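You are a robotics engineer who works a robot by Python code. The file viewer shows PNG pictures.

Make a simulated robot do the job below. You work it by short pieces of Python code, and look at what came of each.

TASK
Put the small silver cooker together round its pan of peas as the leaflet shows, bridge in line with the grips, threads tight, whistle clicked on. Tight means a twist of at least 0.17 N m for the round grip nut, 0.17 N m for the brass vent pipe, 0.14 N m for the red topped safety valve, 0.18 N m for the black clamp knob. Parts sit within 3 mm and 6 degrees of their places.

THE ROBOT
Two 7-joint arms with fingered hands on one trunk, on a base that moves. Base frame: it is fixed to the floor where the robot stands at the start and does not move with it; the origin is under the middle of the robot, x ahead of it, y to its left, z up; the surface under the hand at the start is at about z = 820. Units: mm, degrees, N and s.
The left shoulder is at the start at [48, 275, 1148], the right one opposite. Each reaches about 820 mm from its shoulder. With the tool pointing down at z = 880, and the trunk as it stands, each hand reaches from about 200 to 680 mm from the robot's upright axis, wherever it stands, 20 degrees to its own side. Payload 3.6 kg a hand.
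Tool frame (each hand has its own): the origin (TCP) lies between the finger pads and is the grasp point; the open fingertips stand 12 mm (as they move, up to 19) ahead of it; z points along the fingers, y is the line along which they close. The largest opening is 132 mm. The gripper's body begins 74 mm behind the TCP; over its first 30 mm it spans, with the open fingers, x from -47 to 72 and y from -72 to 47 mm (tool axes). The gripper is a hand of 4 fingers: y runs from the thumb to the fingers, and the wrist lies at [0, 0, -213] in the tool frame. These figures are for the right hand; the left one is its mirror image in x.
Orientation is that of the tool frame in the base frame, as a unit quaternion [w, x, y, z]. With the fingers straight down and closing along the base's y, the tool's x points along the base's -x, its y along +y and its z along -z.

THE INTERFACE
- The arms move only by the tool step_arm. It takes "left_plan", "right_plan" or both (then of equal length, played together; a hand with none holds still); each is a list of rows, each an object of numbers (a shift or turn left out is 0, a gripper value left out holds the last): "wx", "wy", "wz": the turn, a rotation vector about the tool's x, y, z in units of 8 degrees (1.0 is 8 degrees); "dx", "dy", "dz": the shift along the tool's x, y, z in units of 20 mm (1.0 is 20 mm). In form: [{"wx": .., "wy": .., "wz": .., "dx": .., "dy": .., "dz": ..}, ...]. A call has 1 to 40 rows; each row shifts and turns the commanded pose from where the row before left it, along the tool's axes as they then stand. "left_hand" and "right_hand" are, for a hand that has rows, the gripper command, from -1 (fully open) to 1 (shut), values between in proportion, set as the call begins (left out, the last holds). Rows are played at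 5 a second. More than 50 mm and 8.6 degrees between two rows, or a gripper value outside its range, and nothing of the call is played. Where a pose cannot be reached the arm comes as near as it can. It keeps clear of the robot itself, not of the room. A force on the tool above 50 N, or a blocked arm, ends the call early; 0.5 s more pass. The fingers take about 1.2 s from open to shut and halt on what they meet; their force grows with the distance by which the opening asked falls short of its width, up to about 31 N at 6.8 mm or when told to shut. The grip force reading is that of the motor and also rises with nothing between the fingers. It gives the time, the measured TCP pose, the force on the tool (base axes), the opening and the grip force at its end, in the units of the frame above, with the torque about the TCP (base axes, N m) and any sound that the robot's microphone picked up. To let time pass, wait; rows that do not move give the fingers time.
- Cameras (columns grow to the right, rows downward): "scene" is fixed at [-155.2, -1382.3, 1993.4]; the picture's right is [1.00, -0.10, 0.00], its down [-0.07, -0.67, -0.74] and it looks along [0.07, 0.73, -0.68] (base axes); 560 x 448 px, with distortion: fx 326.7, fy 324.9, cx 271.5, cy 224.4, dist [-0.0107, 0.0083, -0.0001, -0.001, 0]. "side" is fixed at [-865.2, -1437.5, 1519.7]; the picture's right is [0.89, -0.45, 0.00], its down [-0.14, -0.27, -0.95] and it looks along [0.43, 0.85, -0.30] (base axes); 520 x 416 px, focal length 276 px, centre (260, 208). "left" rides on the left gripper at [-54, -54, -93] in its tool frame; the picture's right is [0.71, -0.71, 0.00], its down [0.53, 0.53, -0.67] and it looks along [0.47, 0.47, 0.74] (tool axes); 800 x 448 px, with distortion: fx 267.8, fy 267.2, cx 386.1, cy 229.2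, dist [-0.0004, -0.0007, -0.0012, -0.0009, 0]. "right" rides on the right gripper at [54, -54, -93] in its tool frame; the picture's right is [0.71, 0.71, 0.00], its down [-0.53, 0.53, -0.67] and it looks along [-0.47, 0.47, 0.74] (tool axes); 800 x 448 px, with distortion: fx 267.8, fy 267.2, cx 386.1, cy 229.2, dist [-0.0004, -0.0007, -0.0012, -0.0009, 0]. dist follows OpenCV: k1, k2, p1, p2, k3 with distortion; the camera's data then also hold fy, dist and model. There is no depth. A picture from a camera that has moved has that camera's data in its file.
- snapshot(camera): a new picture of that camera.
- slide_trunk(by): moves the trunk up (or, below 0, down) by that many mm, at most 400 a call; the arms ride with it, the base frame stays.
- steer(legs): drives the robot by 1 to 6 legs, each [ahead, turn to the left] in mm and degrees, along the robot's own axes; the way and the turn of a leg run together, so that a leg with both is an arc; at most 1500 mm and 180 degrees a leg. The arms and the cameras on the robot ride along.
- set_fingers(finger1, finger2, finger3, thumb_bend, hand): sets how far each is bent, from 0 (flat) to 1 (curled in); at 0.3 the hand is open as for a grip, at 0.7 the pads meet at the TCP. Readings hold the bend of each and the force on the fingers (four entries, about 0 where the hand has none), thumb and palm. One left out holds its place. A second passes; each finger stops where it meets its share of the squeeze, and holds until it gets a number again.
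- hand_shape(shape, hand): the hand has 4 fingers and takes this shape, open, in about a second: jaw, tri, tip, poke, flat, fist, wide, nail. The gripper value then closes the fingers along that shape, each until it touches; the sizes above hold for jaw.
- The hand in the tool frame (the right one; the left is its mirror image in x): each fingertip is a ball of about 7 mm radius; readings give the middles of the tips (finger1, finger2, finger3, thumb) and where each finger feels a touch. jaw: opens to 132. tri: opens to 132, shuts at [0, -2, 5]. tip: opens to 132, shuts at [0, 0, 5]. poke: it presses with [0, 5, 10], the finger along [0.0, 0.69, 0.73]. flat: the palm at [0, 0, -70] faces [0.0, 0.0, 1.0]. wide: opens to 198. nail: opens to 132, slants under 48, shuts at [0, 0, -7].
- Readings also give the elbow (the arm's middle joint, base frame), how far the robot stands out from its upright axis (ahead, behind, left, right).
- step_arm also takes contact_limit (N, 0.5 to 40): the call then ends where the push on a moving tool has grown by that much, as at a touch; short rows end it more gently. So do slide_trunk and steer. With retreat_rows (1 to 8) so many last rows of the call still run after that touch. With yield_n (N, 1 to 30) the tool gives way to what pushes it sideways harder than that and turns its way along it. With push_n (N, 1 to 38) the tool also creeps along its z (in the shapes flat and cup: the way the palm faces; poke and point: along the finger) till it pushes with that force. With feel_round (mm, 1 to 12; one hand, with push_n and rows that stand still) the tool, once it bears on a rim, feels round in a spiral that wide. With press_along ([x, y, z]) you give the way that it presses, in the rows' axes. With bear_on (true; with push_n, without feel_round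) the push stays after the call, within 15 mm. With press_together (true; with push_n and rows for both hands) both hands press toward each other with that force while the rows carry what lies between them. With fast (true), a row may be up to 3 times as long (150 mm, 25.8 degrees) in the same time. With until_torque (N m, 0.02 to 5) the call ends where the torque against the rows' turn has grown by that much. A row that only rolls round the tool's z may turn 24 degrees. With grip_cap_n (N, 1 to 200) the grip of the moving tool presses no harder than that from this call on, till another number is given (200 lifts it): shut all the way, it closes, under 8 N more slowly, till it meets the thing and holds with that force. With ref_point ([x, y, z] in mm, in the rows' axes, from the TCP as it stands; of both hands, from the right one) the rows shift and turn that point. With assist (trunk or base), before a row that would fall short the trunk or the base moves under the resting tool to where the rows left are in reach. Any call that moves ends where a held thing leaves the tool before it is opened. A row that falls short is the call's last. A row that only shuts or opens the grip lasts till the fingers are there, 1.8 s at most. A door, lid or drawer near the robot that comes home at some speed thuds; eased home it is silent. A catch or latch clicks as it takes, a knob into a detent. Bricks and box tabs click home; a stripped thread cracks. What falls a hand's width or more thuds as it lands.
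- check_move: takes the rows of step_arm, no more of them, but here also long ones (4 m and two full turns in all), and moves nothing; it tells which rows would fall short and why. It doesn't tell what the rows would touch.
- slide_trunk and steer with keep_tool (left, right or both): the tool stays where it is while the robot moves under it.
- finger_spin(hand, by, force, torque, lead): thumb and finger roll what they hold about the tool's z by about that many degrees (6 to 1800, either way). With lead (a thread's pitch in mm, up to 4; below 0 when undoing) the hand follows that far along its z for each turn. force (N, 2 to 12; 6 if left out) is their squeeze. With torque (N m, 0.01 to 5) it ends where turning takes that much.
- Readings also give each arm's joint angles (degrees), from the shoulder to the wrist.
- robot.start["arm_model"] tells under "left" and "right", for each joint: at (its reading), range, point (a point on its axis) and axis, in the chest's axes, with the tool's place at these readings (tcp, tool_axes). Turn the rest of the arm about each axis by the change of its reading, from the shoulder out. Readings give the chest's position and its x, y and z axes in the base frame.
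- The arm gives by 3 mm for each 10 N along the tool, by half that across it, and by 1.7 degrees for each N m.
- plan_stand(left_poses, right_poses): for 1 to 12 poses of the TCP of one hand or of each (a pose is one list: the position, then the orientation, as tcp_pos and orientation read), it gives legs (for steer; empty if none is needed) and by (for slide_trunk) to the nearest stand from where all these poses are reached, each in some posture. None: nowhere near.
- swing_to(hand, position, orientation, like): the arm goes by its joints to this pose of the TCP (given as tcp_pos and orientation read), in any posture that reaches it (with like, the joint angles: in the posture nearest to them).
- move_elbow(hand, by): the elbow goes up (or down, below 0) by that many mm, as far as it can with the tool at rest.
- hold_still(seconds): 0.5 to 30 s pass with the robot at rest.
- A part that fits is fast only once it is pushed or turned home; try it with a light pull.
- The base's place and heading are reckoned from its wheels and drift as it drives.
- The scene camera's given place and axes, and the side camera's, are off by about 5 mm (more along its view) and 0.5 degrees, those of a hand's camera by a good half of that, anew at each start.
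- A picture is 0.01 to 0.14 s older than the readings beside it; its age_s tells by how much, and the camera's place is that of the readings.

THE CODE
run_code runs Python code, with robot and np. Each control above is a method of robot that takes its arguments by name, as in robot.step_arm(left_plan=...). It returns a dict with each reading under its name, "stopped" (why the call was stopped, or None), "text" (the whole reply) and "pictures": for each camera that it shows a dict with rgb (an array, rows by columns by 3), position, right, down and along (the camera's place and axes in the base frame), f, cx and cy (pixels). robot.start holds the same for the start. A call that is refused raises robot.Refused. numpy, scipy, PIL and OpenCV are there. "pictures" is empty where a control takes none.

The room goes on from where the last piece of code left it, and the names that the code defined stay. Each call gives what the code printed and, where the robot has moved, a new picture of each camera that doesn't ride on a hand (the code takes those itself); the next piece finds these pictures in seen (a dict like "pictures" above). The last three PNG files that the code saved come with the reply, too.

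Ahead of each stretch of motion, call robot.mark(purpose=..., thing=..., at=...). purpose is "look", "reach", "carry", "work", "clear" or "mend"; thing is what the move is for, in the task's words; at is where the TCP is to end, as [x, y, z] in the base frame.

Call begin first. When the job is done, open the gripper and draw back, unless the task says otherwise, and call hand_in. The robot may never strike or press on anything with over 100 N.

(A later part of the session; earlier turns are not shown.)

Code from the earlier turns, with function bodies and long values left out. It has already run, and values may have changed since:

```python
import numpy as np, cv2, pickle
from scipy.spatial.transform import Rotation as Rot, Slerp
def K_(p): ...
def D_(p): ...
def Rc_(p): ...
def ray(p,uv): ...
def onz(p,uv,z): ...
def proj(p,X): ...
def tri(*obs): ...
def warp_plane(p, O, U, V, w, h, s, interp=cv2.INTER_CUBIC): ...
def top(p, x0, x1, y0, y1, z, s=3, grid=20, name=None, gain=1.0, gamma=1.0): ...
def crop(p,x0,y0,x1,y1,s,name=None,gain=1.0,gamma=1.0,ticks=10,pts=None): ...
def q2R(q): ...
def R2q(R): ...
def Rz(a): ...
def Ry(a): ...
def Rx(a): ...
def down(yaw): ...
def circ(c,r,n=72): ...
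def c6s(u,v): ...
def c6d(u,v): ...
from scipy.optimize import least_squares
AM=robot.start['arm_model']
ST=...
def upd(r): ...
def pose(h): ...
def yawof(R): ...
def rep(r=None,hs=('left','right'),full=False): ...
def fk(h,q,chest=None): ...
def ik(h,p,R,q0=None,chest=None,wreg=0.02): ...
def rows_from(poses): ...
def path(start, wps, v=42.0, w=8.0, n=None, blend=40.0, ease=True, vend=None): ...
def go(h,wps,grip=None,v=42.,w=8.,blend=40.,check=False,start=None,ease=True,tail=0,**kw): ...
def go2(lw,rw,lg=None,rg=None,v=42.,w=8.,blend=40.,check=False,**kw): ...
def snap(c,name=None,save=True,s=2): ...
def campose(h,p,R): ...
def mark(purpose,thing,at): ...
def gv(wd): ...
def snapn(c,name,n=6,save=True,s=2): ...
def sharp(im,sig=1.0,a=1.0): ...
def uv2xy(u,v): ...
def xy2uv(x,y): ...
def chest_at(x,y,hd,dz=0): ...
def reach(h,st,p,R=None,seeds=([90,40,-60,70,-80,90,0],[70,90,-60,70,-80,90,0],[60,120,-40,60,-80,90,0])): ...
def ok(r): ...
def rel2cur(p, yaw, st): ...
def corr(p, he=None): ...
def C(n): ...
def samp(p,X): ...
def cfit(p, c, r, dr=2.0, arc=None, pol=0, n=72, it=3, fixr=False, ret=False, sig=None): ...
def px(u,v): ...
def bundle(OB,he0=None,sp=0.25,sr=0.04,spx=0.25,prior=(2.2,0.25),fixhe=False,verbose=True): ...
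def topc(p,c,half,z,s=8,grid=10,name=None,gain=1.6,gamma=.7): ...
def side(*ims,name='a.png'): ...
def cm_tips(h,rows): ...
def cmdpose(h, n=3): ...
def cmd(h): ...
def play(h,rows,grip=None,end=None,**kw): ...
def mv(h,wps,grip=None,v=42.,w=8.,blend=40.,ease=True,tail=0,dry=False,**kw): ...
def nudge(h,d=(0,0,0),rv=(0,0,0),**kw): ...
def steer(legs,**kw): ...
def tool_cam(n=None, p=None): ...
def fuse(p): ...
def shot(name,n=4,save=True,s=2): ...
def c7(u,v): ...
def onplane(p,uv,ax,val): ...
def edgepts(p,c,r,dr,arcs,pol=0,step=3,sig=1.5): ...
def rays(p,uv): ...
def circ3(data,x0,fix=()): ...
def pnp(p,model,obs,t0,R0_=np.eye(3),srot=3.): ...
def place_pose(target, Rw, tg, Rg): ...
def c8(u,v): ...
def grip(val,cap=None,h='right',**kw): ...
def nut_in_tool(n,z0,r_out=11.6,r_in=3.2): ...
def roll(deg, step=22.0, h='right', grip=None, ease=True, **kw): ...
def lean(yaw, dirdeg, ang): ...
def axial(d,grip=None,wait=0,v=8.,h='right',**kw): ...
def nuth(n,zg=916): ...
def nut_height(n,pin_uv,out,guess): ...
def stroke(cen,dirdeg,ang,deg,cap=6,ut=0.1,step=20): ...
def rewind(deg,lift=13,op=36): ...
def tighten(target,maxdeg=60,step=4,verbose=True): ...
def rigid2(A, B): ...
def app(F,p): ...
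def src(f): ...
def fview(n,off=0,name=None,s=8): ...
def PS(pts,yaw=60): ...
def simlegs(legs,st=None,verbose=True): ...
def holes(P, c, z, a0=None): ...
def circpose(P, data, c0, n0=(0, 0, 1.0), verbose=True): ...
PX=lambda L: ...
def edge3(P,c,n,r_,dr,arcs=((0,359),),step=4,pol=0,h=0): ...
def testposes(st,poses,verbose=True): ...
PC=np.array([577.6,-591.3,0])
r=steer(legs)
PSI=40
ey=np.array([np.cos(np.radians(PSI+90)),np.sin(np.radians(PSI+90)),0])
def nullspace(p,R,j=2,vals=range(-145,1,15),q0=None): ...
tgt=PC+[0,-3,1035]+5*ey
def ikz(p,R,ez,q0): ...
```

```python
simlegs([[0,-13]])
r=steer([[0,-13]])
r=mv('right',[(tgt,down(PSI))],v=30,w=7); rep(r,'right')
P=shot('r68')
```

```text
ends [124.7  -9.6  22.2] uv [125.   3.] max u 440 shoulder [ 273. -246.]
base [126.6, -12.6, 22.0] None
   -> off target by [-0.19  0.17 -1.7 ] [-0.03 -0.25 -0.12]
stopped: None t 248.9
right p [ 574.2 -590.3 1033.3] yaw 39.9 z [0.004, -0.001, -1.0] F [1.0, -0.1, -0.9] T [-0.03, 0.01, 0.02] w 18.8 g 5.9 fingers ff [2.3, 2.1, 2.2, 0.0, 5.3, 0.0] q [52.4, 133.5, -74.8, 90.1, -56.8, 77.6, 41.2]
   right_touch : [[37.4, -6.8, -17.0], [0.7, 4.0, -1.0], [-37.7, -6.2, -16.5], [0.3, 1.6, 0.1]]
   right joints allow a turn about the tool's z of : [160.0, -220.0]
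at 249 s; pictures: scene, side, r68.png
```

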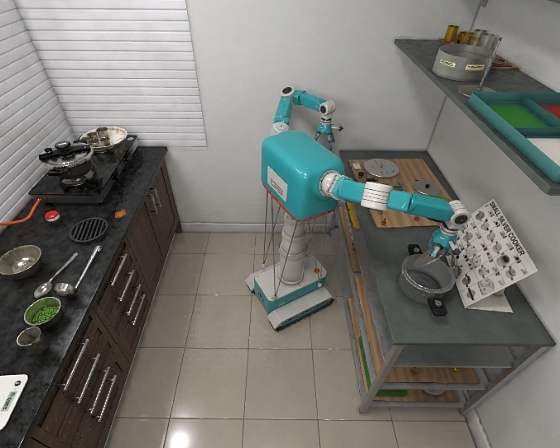

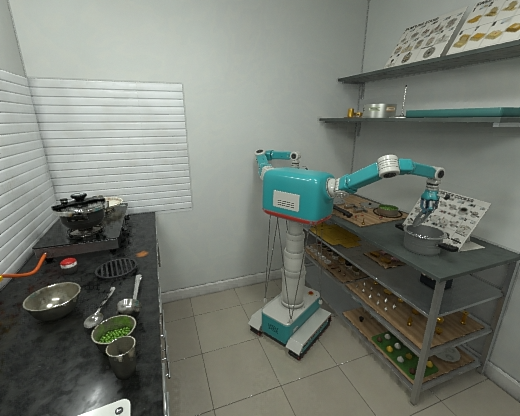

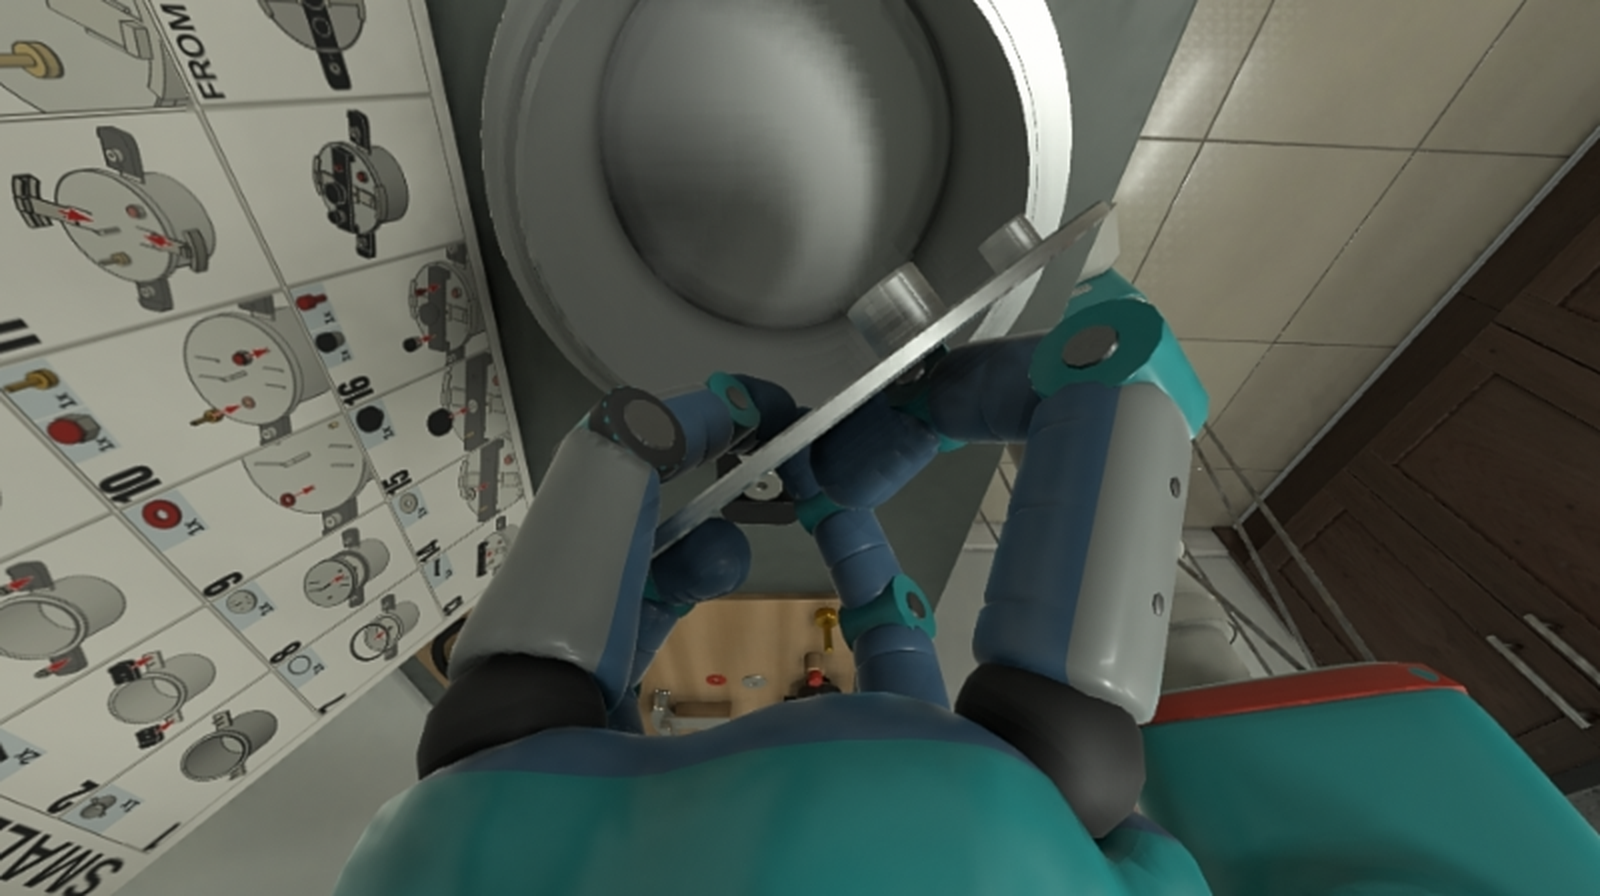

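```python
P=C('r68')
nutc=cfit(P,onz(P,px(763,487),912.3),11.6,2,arc=(-20,200)); print('nut',nutc)
for z in (822,825,828):
    o=cfit(P,np.r_[onz(P,px(780,160),z)[:2],z],86,8,arc=(-50,220)); print('floor',z,o)
arcs=np.r_[np.arange(-40,35,3),np.arange(150,215,3)].astype(float)
o=cfit(P,[o['c'][0],o['c'][1],925],103.5,4,arc=arcs); print('flange',o)
o2=cfit(P,[o['c'][0],o['c'][1],929],88,2,arc=arcs); print('lip',o2)
topc(P,o['c'],125,925,s=4,grid=20,name='a.png',gain=1.2,gamma=.9)
topc(P,o['c'],125,824,s=4,grid=20,name='b.png',gain=1.2,gamma=.9)
```

```text
nut {'c': array([ 595.13, -456.  ,  912.3 ]), 'r': 11.723718127757156, 'med': 0.18126938648875512, 'n': 68, 'uv': array([380.5 , 242.48])}
floor 822 {'c': array([ 576.83, -593.55,  822.  ]), 'r': 88.22722834948607, 'med': 0.5934916184388044, 'n': 72, 'uv': array([385.87,  85.85])}
floor 825 {'c': array([ 576.78, -594.06,  825.  ]), 'r': 87.46714000652211, 'med': 0.6709096966336929, 'n': 72, 'uv': array([385.84,  86.09])}
floor 828 {'c': array([ 576.68, -594.8 ,  828.  ]), 'r': 86.59981781255107, 'med': 0.669523007254206, 'n': 72, 'uv': array([385.85,  86.08])}
flange {'c': array([ 574.96, -594.59,  925.  ]), 'r': 103.27126566417982, 'med': 0.08276844256316451, 'n': 43, 'uv': array([387.28, 121.36])}
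lip {'c': array([ 574.87, -594.54,  929.  ]), 'r': 88.62553745928487, 'med': 0.13950864184404566, 'n': 46, 'uv': array([387.39, 123.43])}
at 249 s; pictures: a.png, b.png
```

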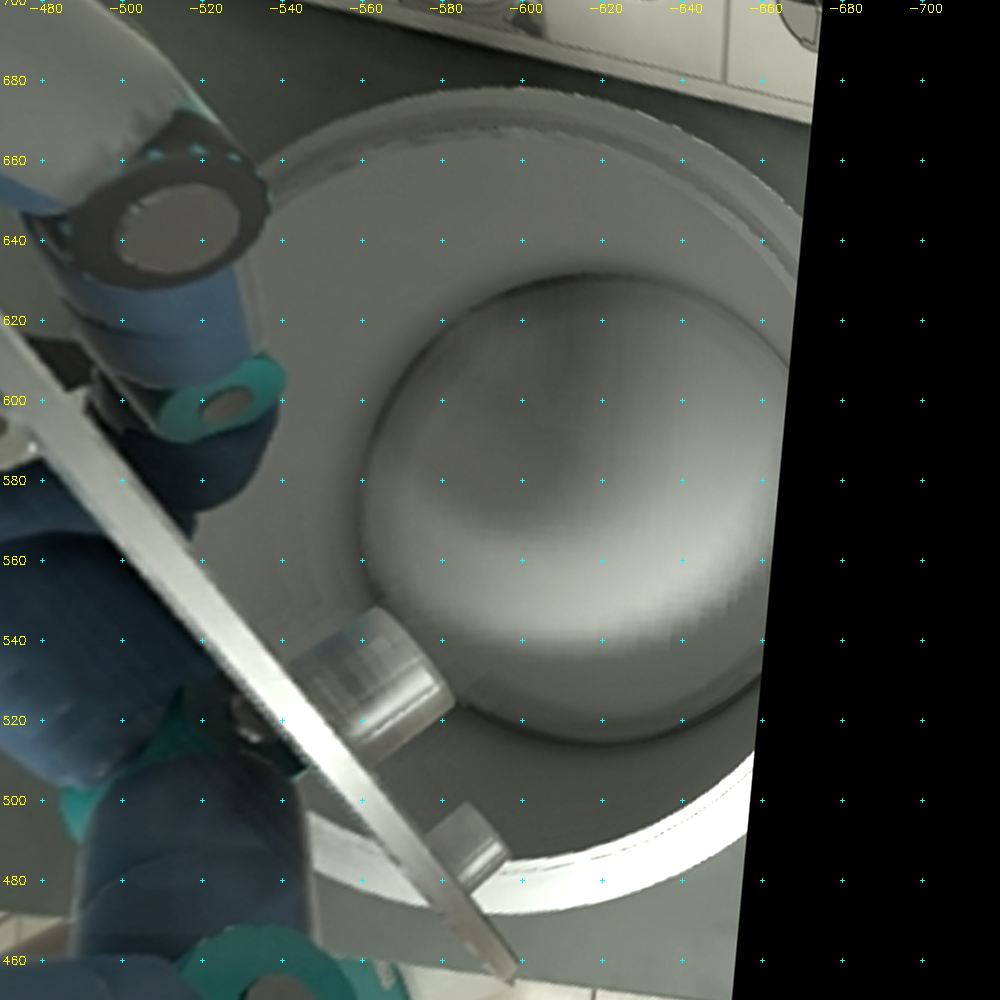

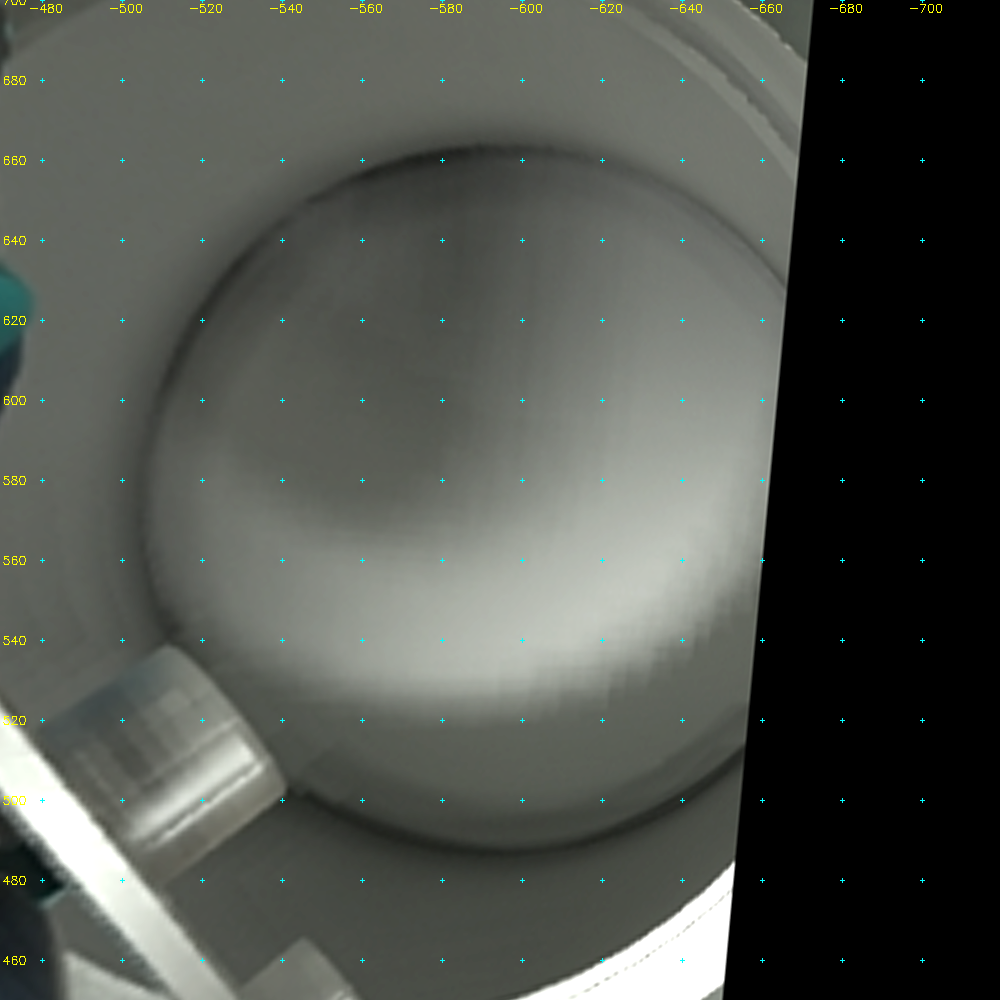

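```python
PC=np.array([574.9,-594.6,0]); ex=down(PSI)[:,0]
q=tool_cam('r68'); o_,d_=ray(q,px(1113,206)); sd=np.array([0,np.cos(np.radians(58.5)),np.sin(np.radians(58.5))]); c0_=np.array([0,15.1,17.3])
d2=np.array([d_[0],d_@sd]); d2/=np.linalg.norm(d2); o2_=np.array([o_[0],(o_-c0_)@sd]); nrm=np.array([d2[1],-d2[0]])
xc=(o2_@nrm-80.3)/nrm[0]; print('lateral centre in tool',xc)
xc=float(np.clip(xc,-4,4))
def stage(far_tool,alpha,yf,zf=823.5,xl=0):
    R=lean(PSI,PSI+90,alpha); return PC+yf*ey+[0,0,zf]-R@np.array([xl,far_tool[0],far_tool[1]]),R
p1,R1=stage((57,86),0,63,xl=xc); print(p1)
r=mv('right',[(p1+[0,0,100],R1),(p1+[0,0,12],R1)],v=14,blend=10); rep(r,'right')
r=mv('right',[(p1+[0,0,-3],R1)],v=3,ease=False,contact_limit=1.5); rep(r,'right')
P=shot('r69')
```

```text
lateral centre in tool -3.1968810828453416
[ 568.59 -592.06  909.5 ]
   -> off target by [-0.09 -0.24  0.3 ] [-0.28 -0.23 -0.12]
stopped: None t 251.3
right p [ 568.5 -592.3  921.8] yaw 39.9 z [0.004, -0.005, -1.0] F [-0.1, 0.2, -1.2] T [-0.02, -0.04, 0.02] w 18.8 g 5.7 fingers ff [2.3, 2.1, 2.3, 0.0, 5.4, 0.1] q [48.3, 127.8, -87.9, 94.9, -56.8, 57.6, 41.0]
   right_touch : [[36.5, -5.5, -16.9], [-0.6, 4.0, -1.2], [-37.4, -5.2, -17.5], [0.4, 1.2, 0.4]]
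   right joints allow a turn about the tool's z of : [140.0, -210.0]
   -> off target by [0.61 1.06 3.1 ] [-0.18 -0.19 -0.12]
stopped: stopped in row 5 (right hand): the force on the tool changed by as much as was asked; the commanded pose now lies on the row's line, as far along as the tool got t 252.9
right p [ 569.2 -591.   909.6] yaw 39.9 z [0.003, -0.003, -1.0] F [-0.2, 0.0, -1.1] T [0.04, 0.0, -0.01] w 18.7 g 7.4 fingers ff [2.7, 2.0, 2.8, 0.1, 6.4, 0.0] q [47.7, 126.7, -88.8, 94.8, -56.7, 55.7, 41.1]
   right_touch : [[37.0, -7.1, -17.1], [0.3, 3.8, -0.7], [-36.8, -6.4, -17.0], [0.1, 1.3, -1.4]]
   right joints allow a turn about the tool's z of : [140.0, -210.0]
   stopped in row 5 (right hand) : the force on the tool changed by as much as was asked; the commanded pose now lies on the row's line, as far along as the tool got
at 253 s; pictures: scene, side, r69.png
```

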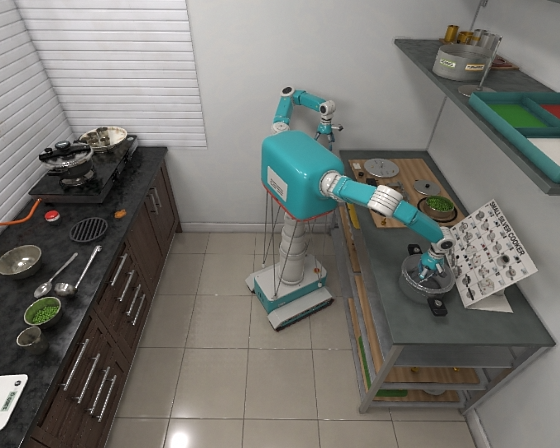

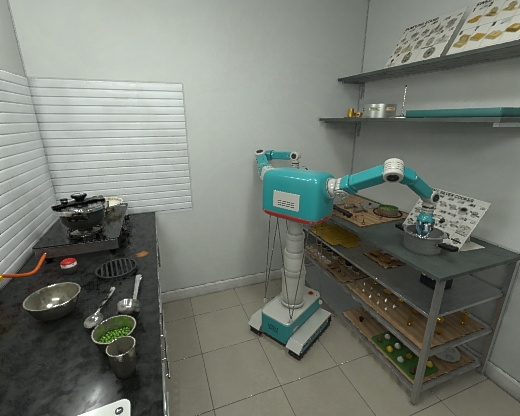

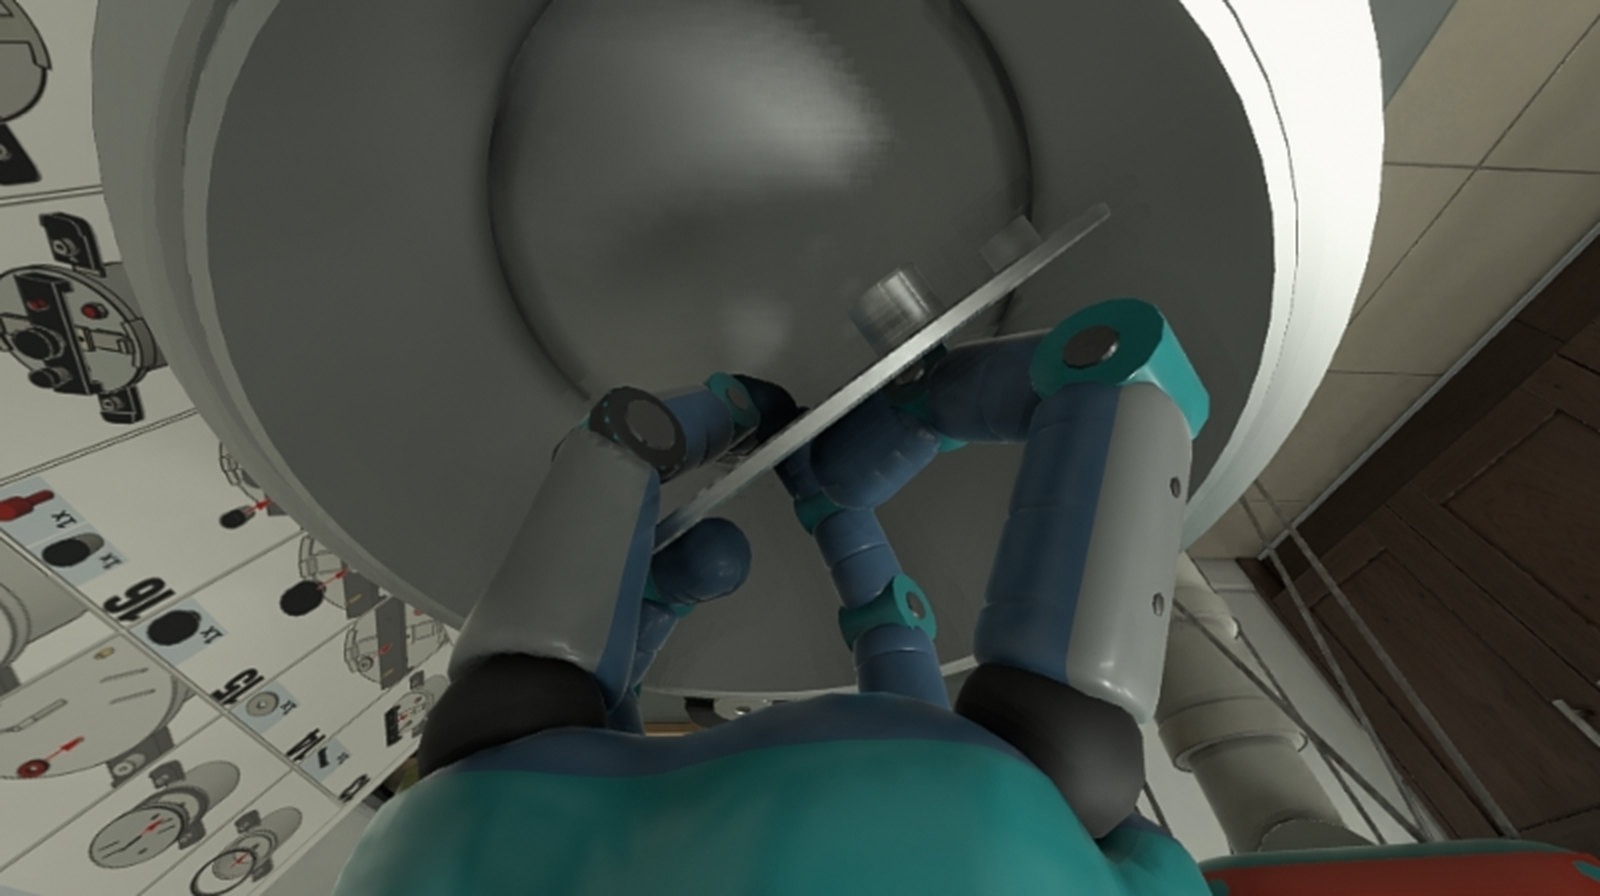

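```python
def fr():
    print('   tips',ST['right_fingertips'],ST['right_bend'],'\n   touch',ST['right_touch'])
r=upd(robot.set_fingers(thumb_bend=0.62,hand='right')); rep(r,'right'); fr()
p2,R2=stage((83.8,63),2,76,xl=xc); print(p2)
r=mv('right',[(p2,R2)],v=4,w=2,ease=False,contact_limit=6); rep(r,'right'); fr()
P=shot('r70')
```

```text
stopped: None t 254.2
right p [ 569.2 -591.2  910. ] yaw 39.9 z [0.001, -0.004, -1.0] F [0.1, 0.3, 0.2] T [0.01, 0.0, 0.0] w 18.2 g 1.3 fingers ff [0.0, 1.1, 0.0, 0.0, 1.4, 0.0] q [47.7, 126.7, -88.8, 94.8, -56.7, 55.8, 41.1]
   left_mean force : [-0.25, -0.04, -0.41]
   right_mean force : [0.23, -0.19, -0.37]
   right_touch : [None, [-0.3, -0.4, 1.1], None, [-0.8, -7.9, -4.4]]
   tips [[19.6, -0.2, -24.4], [0.1, 4.7, 4.5], [-19.5, 0.1, -25.5], [-0.4, -13.1, -1.0]] [0.76, 0.72, 0.75, 0.64] 
   touch [None, [-0.3, -0.4, 1.1], None, [-0.8, -7.9, -4.4]]
[ 576.02 -600.91  889.39]
   -> off target by [-6.82  7.91 16.11] [ 1.25  1.06 -0.12]
stopped: stopped in row 3 (right hand): the held thing left the tool; the commanded pose is now the measured one t 255.1
right p [ 569.2 -593.   905.5] yaw 39.9 z [0.004, -0.005, -1.0] F [-0.4, -0.2, 0.3] T [-0.03, -0.02, 0.0] w 16.0 g 1.6 fingers ff [0.0, 1.2, 0.0, 0.0, 1.0, 0.1] q [47.5, 126.1, -89.2, 94.3, -56.5, 55.2, 40.7]
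   right_touch : [None, [0.1, 0.3, -1.1], None, [0.6, -5.2, -6.0]]
   right joints allow a turn about the tool's z of : [140.0, -210.0]
   stopped in row 3 (right hand) : the held thing left the tool; the commanded pose is now the measured one
   tips [[19.6, -0.2, -24.4], [0.1, 4.7, 4.5], [-19.5, 0.1, -25.5], [-0.3, -9.7, -3.2]] [0.76, 0.71, 0.75, 0.64] 
   touch [None, [0.1, 0.3, -1.1], None, [0.6, -5.2, -6.0]]
at 255 s; pictures: scene, side, r70.png
```

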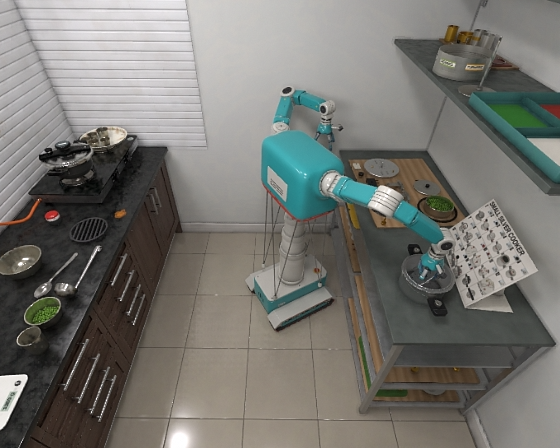

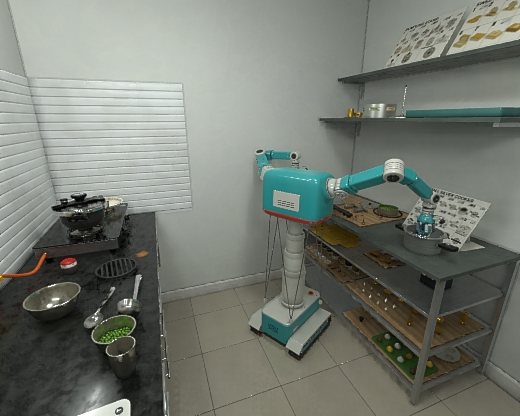

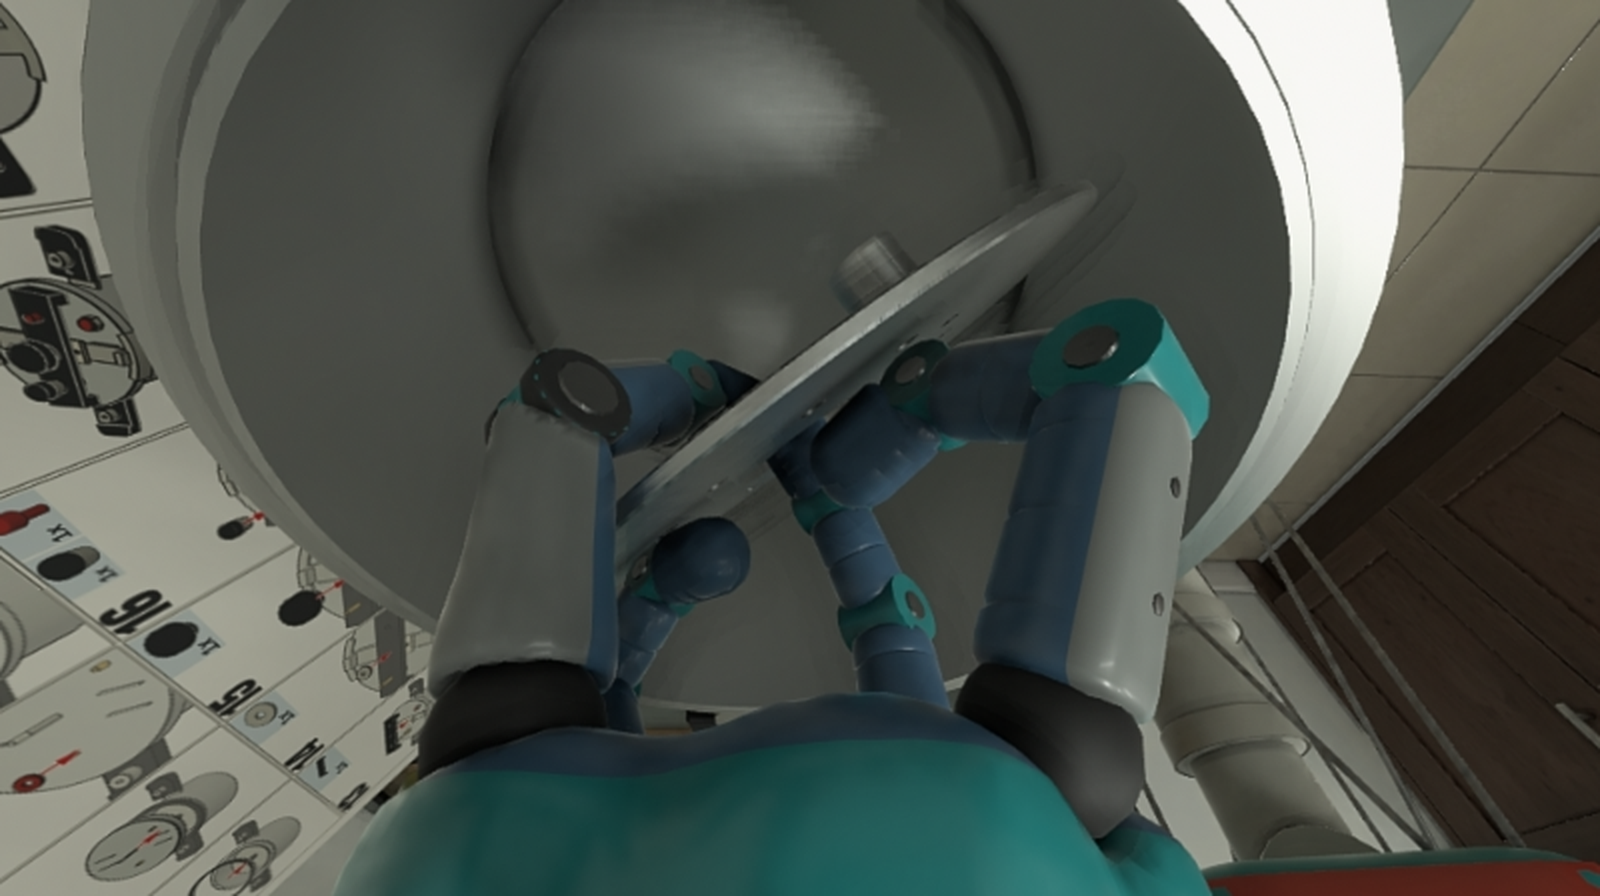

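```python
r=mv('right',[(p2,R2)],v=4,w=2,ease=False,contact_limit=6); rep(r,'right'); fr()
P=shot('r71')
```

```text
-> off target by [-3.92  4.31 10.91] [ 0.79  0.65 -0.23]
stopped: stopped in row 4 (right hand): the held thing left the tool; the commanded pose is now the measured one t 256.3
right p [ 572.1 -596.6  900.3] yaw 39.8 z [0.011, -0.013, -1.0] F [0.5, -0.4, 0.2] T [0.05, 0.04, 0.01] w 19.8 g 3.2 fingers ff [0.0, 2.8, 0.0, 0.0, 3.6, 0.0] q [47.0, 125.3, -89.6, 93.9, -56.9, 53.8, 40.9]
   right_touch : [None, [-1.1, 3.4, 1.1], None, [0.5, -39.0, -35.1]]
   right joints allow a turn about the tool's z of : [140.0, -210.0]
   stopped in row 4 (right hand) : the held thing left the tool; the commanded pose is now the measured one
   tips [[19.6, -0.2, -24.4], [0.0, 5.8, 4.9], [-19.5, 0.1, -25.5], [0.0, -13.1, 1.0]] [0.76, 0.7, 0.75, 0.62] 
   touch [None, [-1.1, 3.4, 1.1], None, [0.5, -39.0, -35.1]]
at 256 s; pictures: scene, side, r71.png
```

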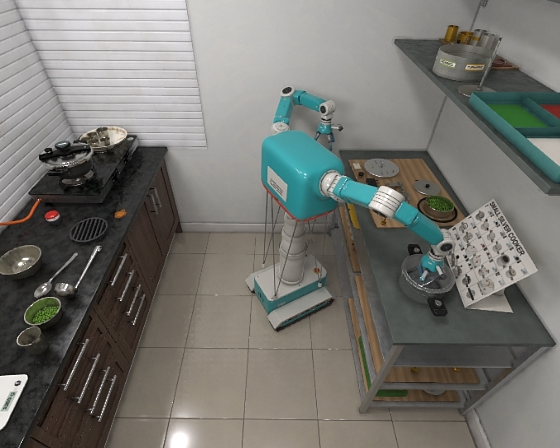

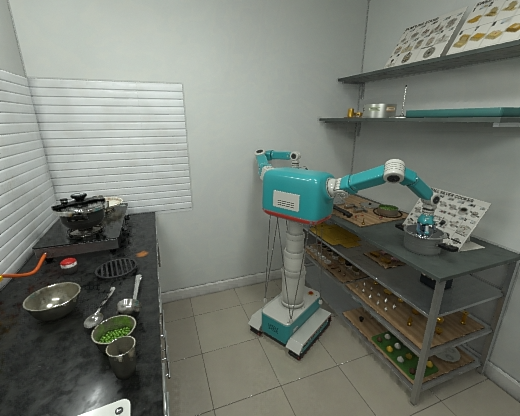

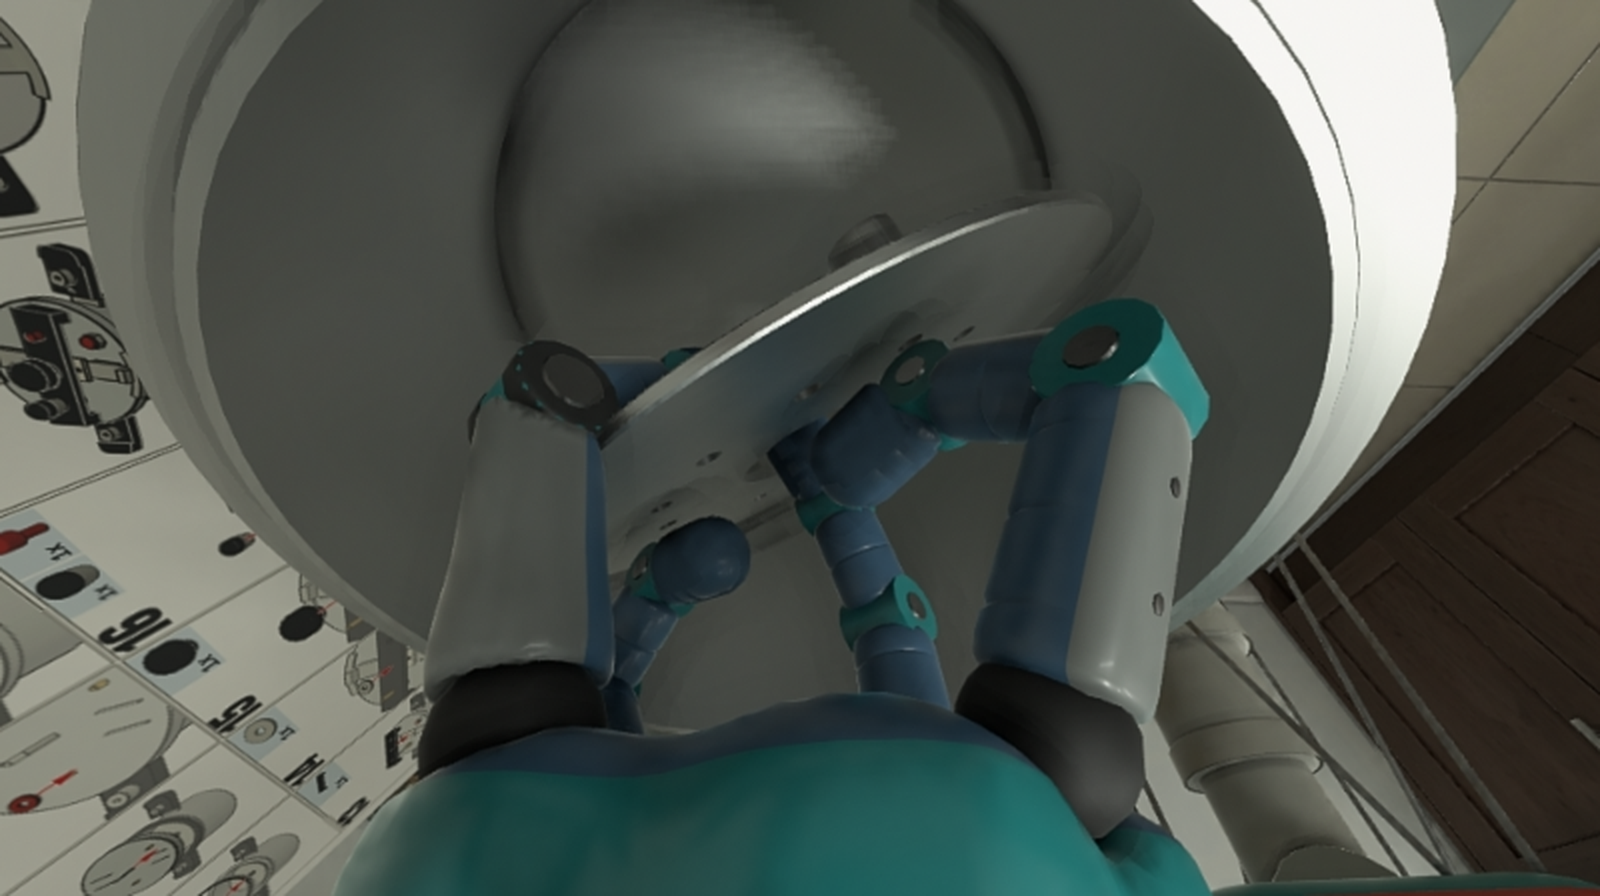

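```python
def mvp(wp,tries=6,**kw):
    # go on after stops that only tell that the pivoting thing has moved in the hand
    for k in range(tries):
        r=mv('right',[wp],**kw)
        if not(r['stopped'] and 'left the tool' in r['stopped']): break
        if max(ST['right_finger forces'])<.4: print('no touch left'); break
    rep(r,'right'); fr(); return r
def far(hook,rel): return (hook[0]+101.7*np.cos(np.radians(rel)),hook[1]+101.7*np.sin(np.radians(rel)))
p3,R3=stage(far((10,-3),29),7,79,xl=xc); print(p3)
r=mvp((p3,R3),v=4,w=2,ease=False,contact_limit=6)
P=shot('r72')
```

```text
[ 581.17 -607.05  881.52]
   -> off target by [0.53 0.95 5.48] [ 0.76  0.74 -0.2 ]
stopped: stopped in row 6 (right hand): the force on the tool changed by as much as was asked; the commanded pose now lies on the row's line, as far along as the tool got t 258.2
right p [ 581.7 -606.1  887. ] yaw 39.8 z [0.065, -0.08, -0.995] F [2.3, -0.6, 5.6] T [0.22, 0.36, -0.01] w 19.6 g 15.4 fingers ff [8.0, 3.5, 5.8, 0.1, 13.3, 0.0] q [45.1, 124.4, -89.9, 95.0, -61.3, 47.3, 44.5]
   right_touch : [[37.4, -3.5, -15.0], [-0.1, 8.9, -3.0], [-36.3, -4.3, -15.6], [0.5, -36.8, -32.8]]
   right joints allow a turn about the tool's z of : [130.0, -220.0]
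   stopped in row 6 (right hand) : the force on the tool changed by as much as was asked; the commanded pose now lies on the row's line, as far along as the tool got
   tips [[18.3, -0.5, -27.7], [0.6, 7.6, 5.2], [-18.4, -0.2, -26.2], [0.5, -11.7, -0.5]] [0.76, 0.7, 0.76, 0.65] 
   touch [[37.4, -3.5, -15.0], [-0.1, 8.9, -3.0], [-36.3, -4.3, -15.6], [0.5, -36.8, -32.8]]
at 258 s; pictures: scene, side, r72.png
```

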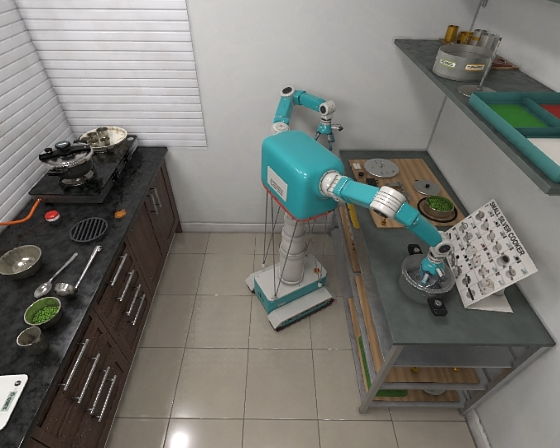

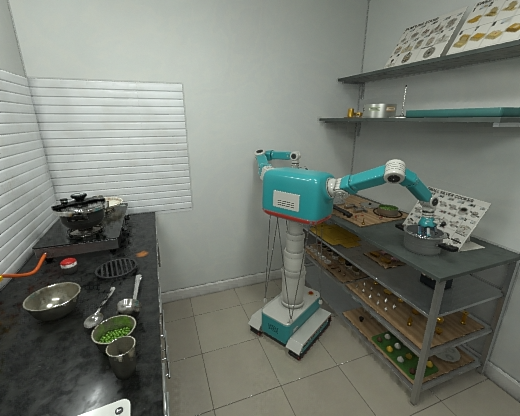

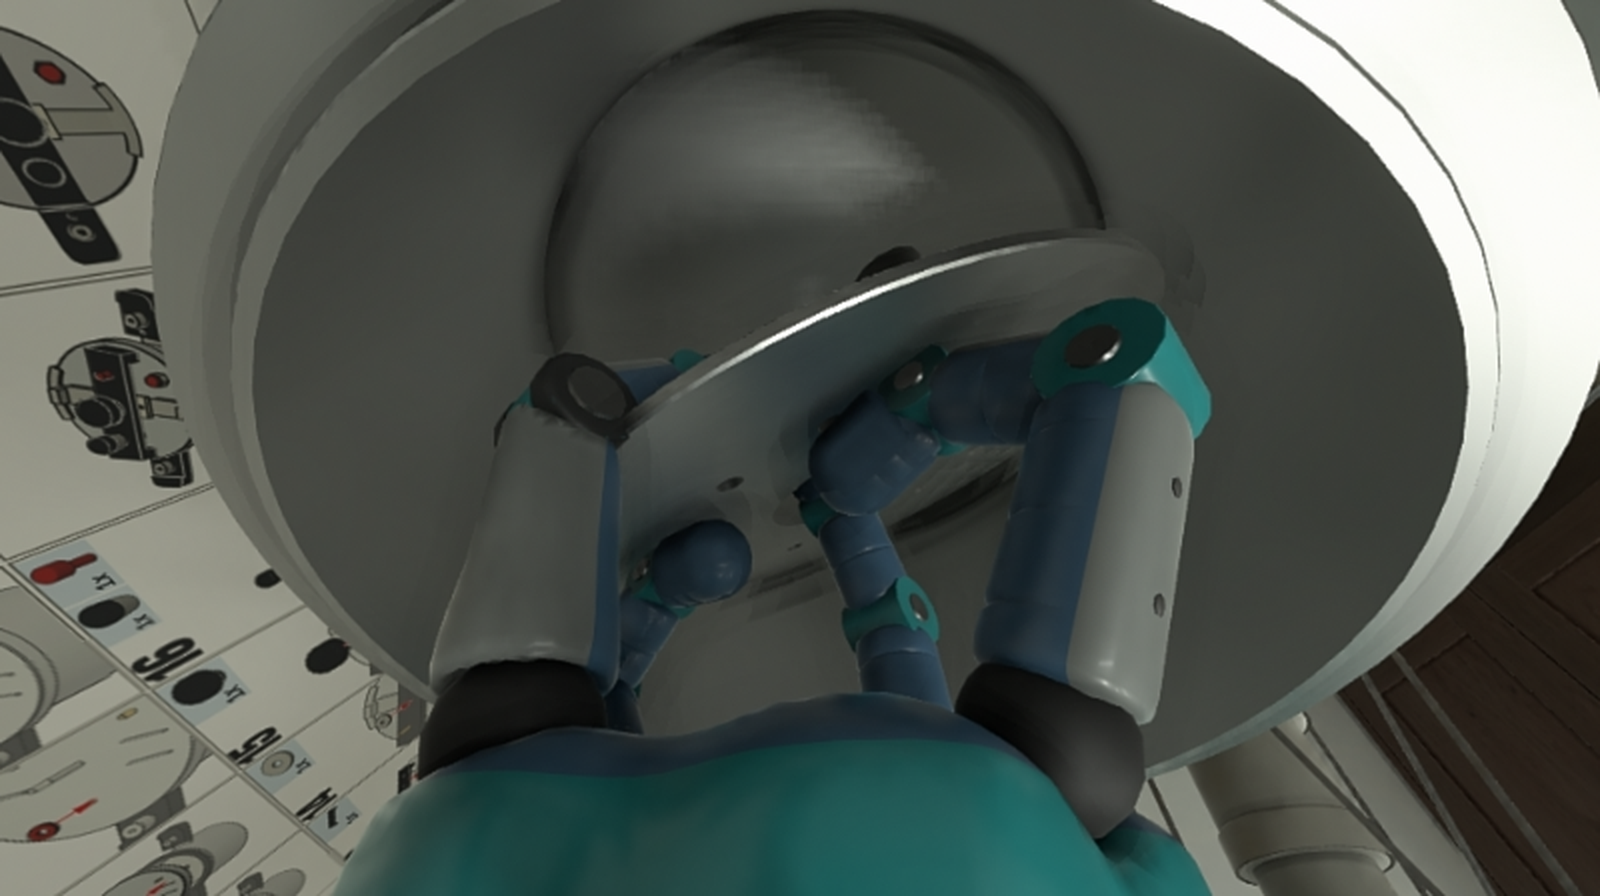

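```python
r=upd(robot.set_fingers(thumb_bend=0.53,hand='right')); rep(r,'right'); fr()
p4,R4=stage(far((13,-4),15),15,81,xl=xc); print(p4)
if max(ST['right_finger forces'])>.3:
    r=mvp((p4,R4),v=4,w=2.5,ease=False,contact_limit=4)
P=shot('r73')
```

```text
stopped: None t 259.5
right p [ 579.4 -605.6  883.9] yaw 39.7 z [0.072, -0.082, -0.994] F [-0.4, -0.5, 0.0] T [0.03, 0.03, 0.03] w 32.6 g 0.1 fingers ff [0.0, 0.7, 0.0, 0.0, 0.7, 0.0] q [44.8, 124.6, -90.1, 95.8, -62.0, 46.1, 45.3]
   left_mean force : [0.03, 0.4, 0.28]
   right_mean force : [0.24, -0.23, 0.33]
   right_touch : [None, [0.3, 2.0, -4.1], None, [0.2, -44.7, -32.9]]
   tips [[20.3, -0.1, -25.0], [0.7, 2.9, 2.1], [-18.8, 0.8, -25.2], [-0.6, -31.8, 3.9]] [0.76, 0.72, 0.75, 0.53] 
   touch [None, [0.3, 2.0, -4.1], None, [0.2, -44.7, -32.9]]
[ 585.74 -612.49  873.85]
   -> off target by [ 0.56 -0.41  4.05] [ 0.76  0.55 -0.42]
stopped: stopped in row 4 (right hand): the force on the tool changed by as much as was asked; the commanded pose now lies on the row's line, as far along as the tool got t 261.2
right p [ 586.3 -612.9  877.9] yaw 39.6 z [0.156, -0.187, -0.97] F [1.5, -0.8, 3.0] T [0.2, 0.26, 0.01] w 32.0 g 11.4 fingers ff [6.1, 2.0, 4.1, 0.0, 10.2, 0.1] q [41.0, 125.5, -88.7, 100.8, -73.4, 37.5, 56.4]
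   right_touch : [[36.8, -2.9, -14.0], [-0.4, 9.9, -6.8], [-36.6, -2.1, -13.5], [-0.3, -43.2, -25.1]]
   right joints allow a turn about the tool's z of : [120.0, -230.0]
   stopped in row 4 (right hand) : the force on the tool changed by as much as was asked; the commanded pose now lies on the row's line, as far along as the tool got
   tips [[19.5, 0.0, -26.2], [0.8, 4.1, 3.4], [-19.2, -0.3, -26.3], [-0.5, -29.8, 4.2]] [0.76, 0.72, 0.76, 0.54] 
   touch [[36.8, -2.9, -14.0], [-0.4, 9.9, -6.8], [-36.6, -2.1, -13.5], [-0.3, -43.2, -25.1]]
at 261 s; pictures: scene, side, r73.png
```

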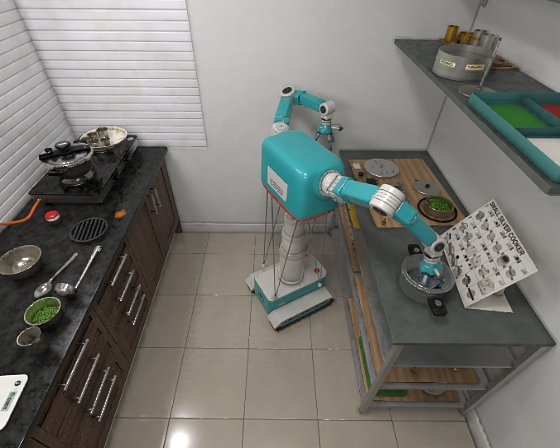

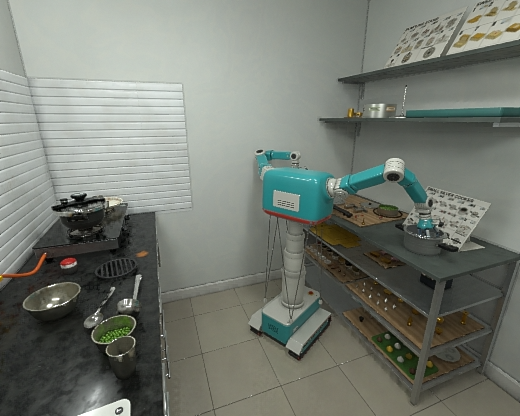

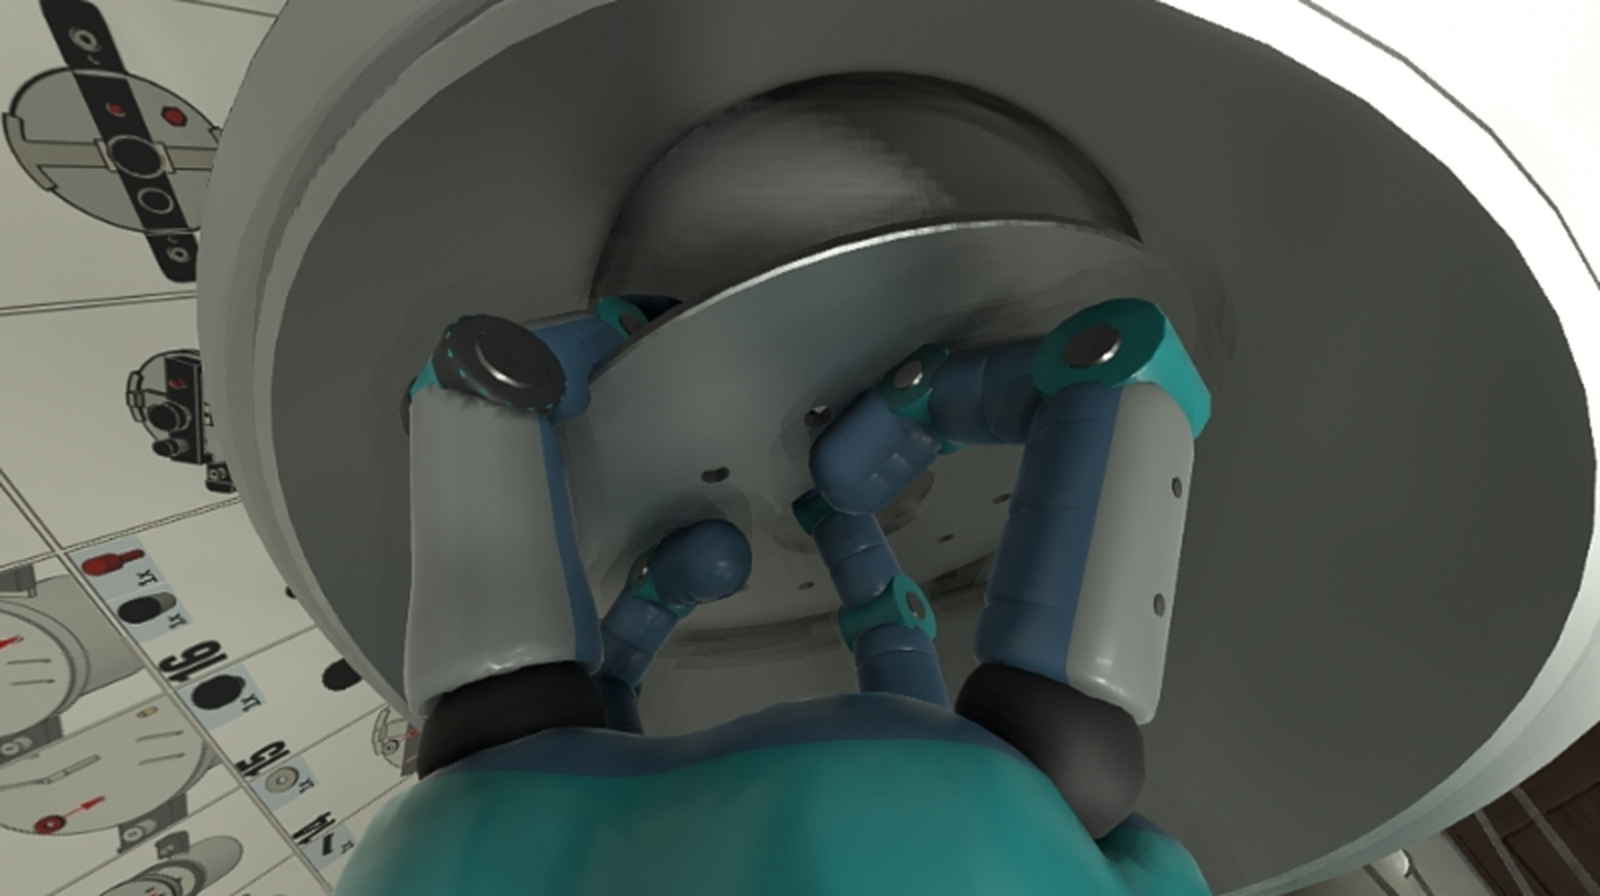

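```python
p,R=cmd('right'); print('cmd',p,(p-PC)@ey,(p-PC)@ex)
r=mvp((p+7*ey+[0,0,3.5],R),v=3,ease=False,contact_limit=3)
r=upd(robot.set_fingers(thumb_bend=0.38,hand='right')); rep(r,'right'); fr()
P=shot('r74')
```

```text
cmd [ 585.46 -611.92  874.58] -20.05210211895066 3.0427861958071167
   -> off target by [-0.26 -1.15  0.62] [ 0.07 -0.03 -0.18]
stopped: None t 262.3
right p [ 580.7 -607.7  878.7] yaw 39.8 z [0.159, -0.189, -0.969] F [-0.7, 0.3, 0.1] T [0.03, 0.07, 0.03] w 35.5 g 4.3 fingers ff [1.2, 3.4, 0.8, 0.0, 3.5, 0.0] q [40.4, 126.6, -88.4, 103.1, -75.1, 36.7, 58.5]
   right_touch : [[36.6, -2.3, -12.4], [-0.7, 10.7, -6.1], [-37.1, -1.9, -12.7], [0.0, -43.2, -24.7]]
   right joints allow a turn about the tool's z of : [200.0, -230.0]
   tips [[19.0, -0.2, -25.0], [0.6, 4.8, 4.4], [-19.2, -0.6, -25.1], [0.0, -34.5, 6.9]] [0.76, 0.71, 0.76, 0.39] 
   touch [[36.6, -2.3, -12.4], [-0.7, 10.7, -6.1], [-37.1, -1.9, -12.7], [0.0, -43.2, -24.7]]
stopped: None t 263.6
right p [ 582.  -607.3  879.1] yaw 39.7 z [0.159, -0.189, -0.969] F [0.9, -0.3, 2.5] T [0.15, 0.25, 0.0] w 40.8 g 10.8 fingers ff [5.5, 2.8, 3.8, 0.0, 8.7, 0.0] q [40.5, 126.6, -88.3, 103.0, -74.9, 37.0, 58.3]
   left_mean force : [-0.09, -0.14, -0.03]
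   right_mean force : [0.21, 0.06, 1.14]
   right_touch : [[37.5, -3.5, -14.6], [-0.3, 7.3, -7.3], [-36.7, -2.7, -13.8], [0.5, -45.1, -27.1]]
   tips [[18.4, 0.1, -25.8], [-0.2, 1.8, 2.2], [-19.2, -0.6, -25.1], [0.5, -39.1, 7.3]] [0.76, 0.73, 0.76, 0.54] 
   touch [[37.5, -3.5, -14.6], [-0.3, 7.3, -7.3], [-36.7, -2.7, -13.8], [0.5, -45.1, -27.1]]
at 264 s; pictures: scene, side, r74.png
```

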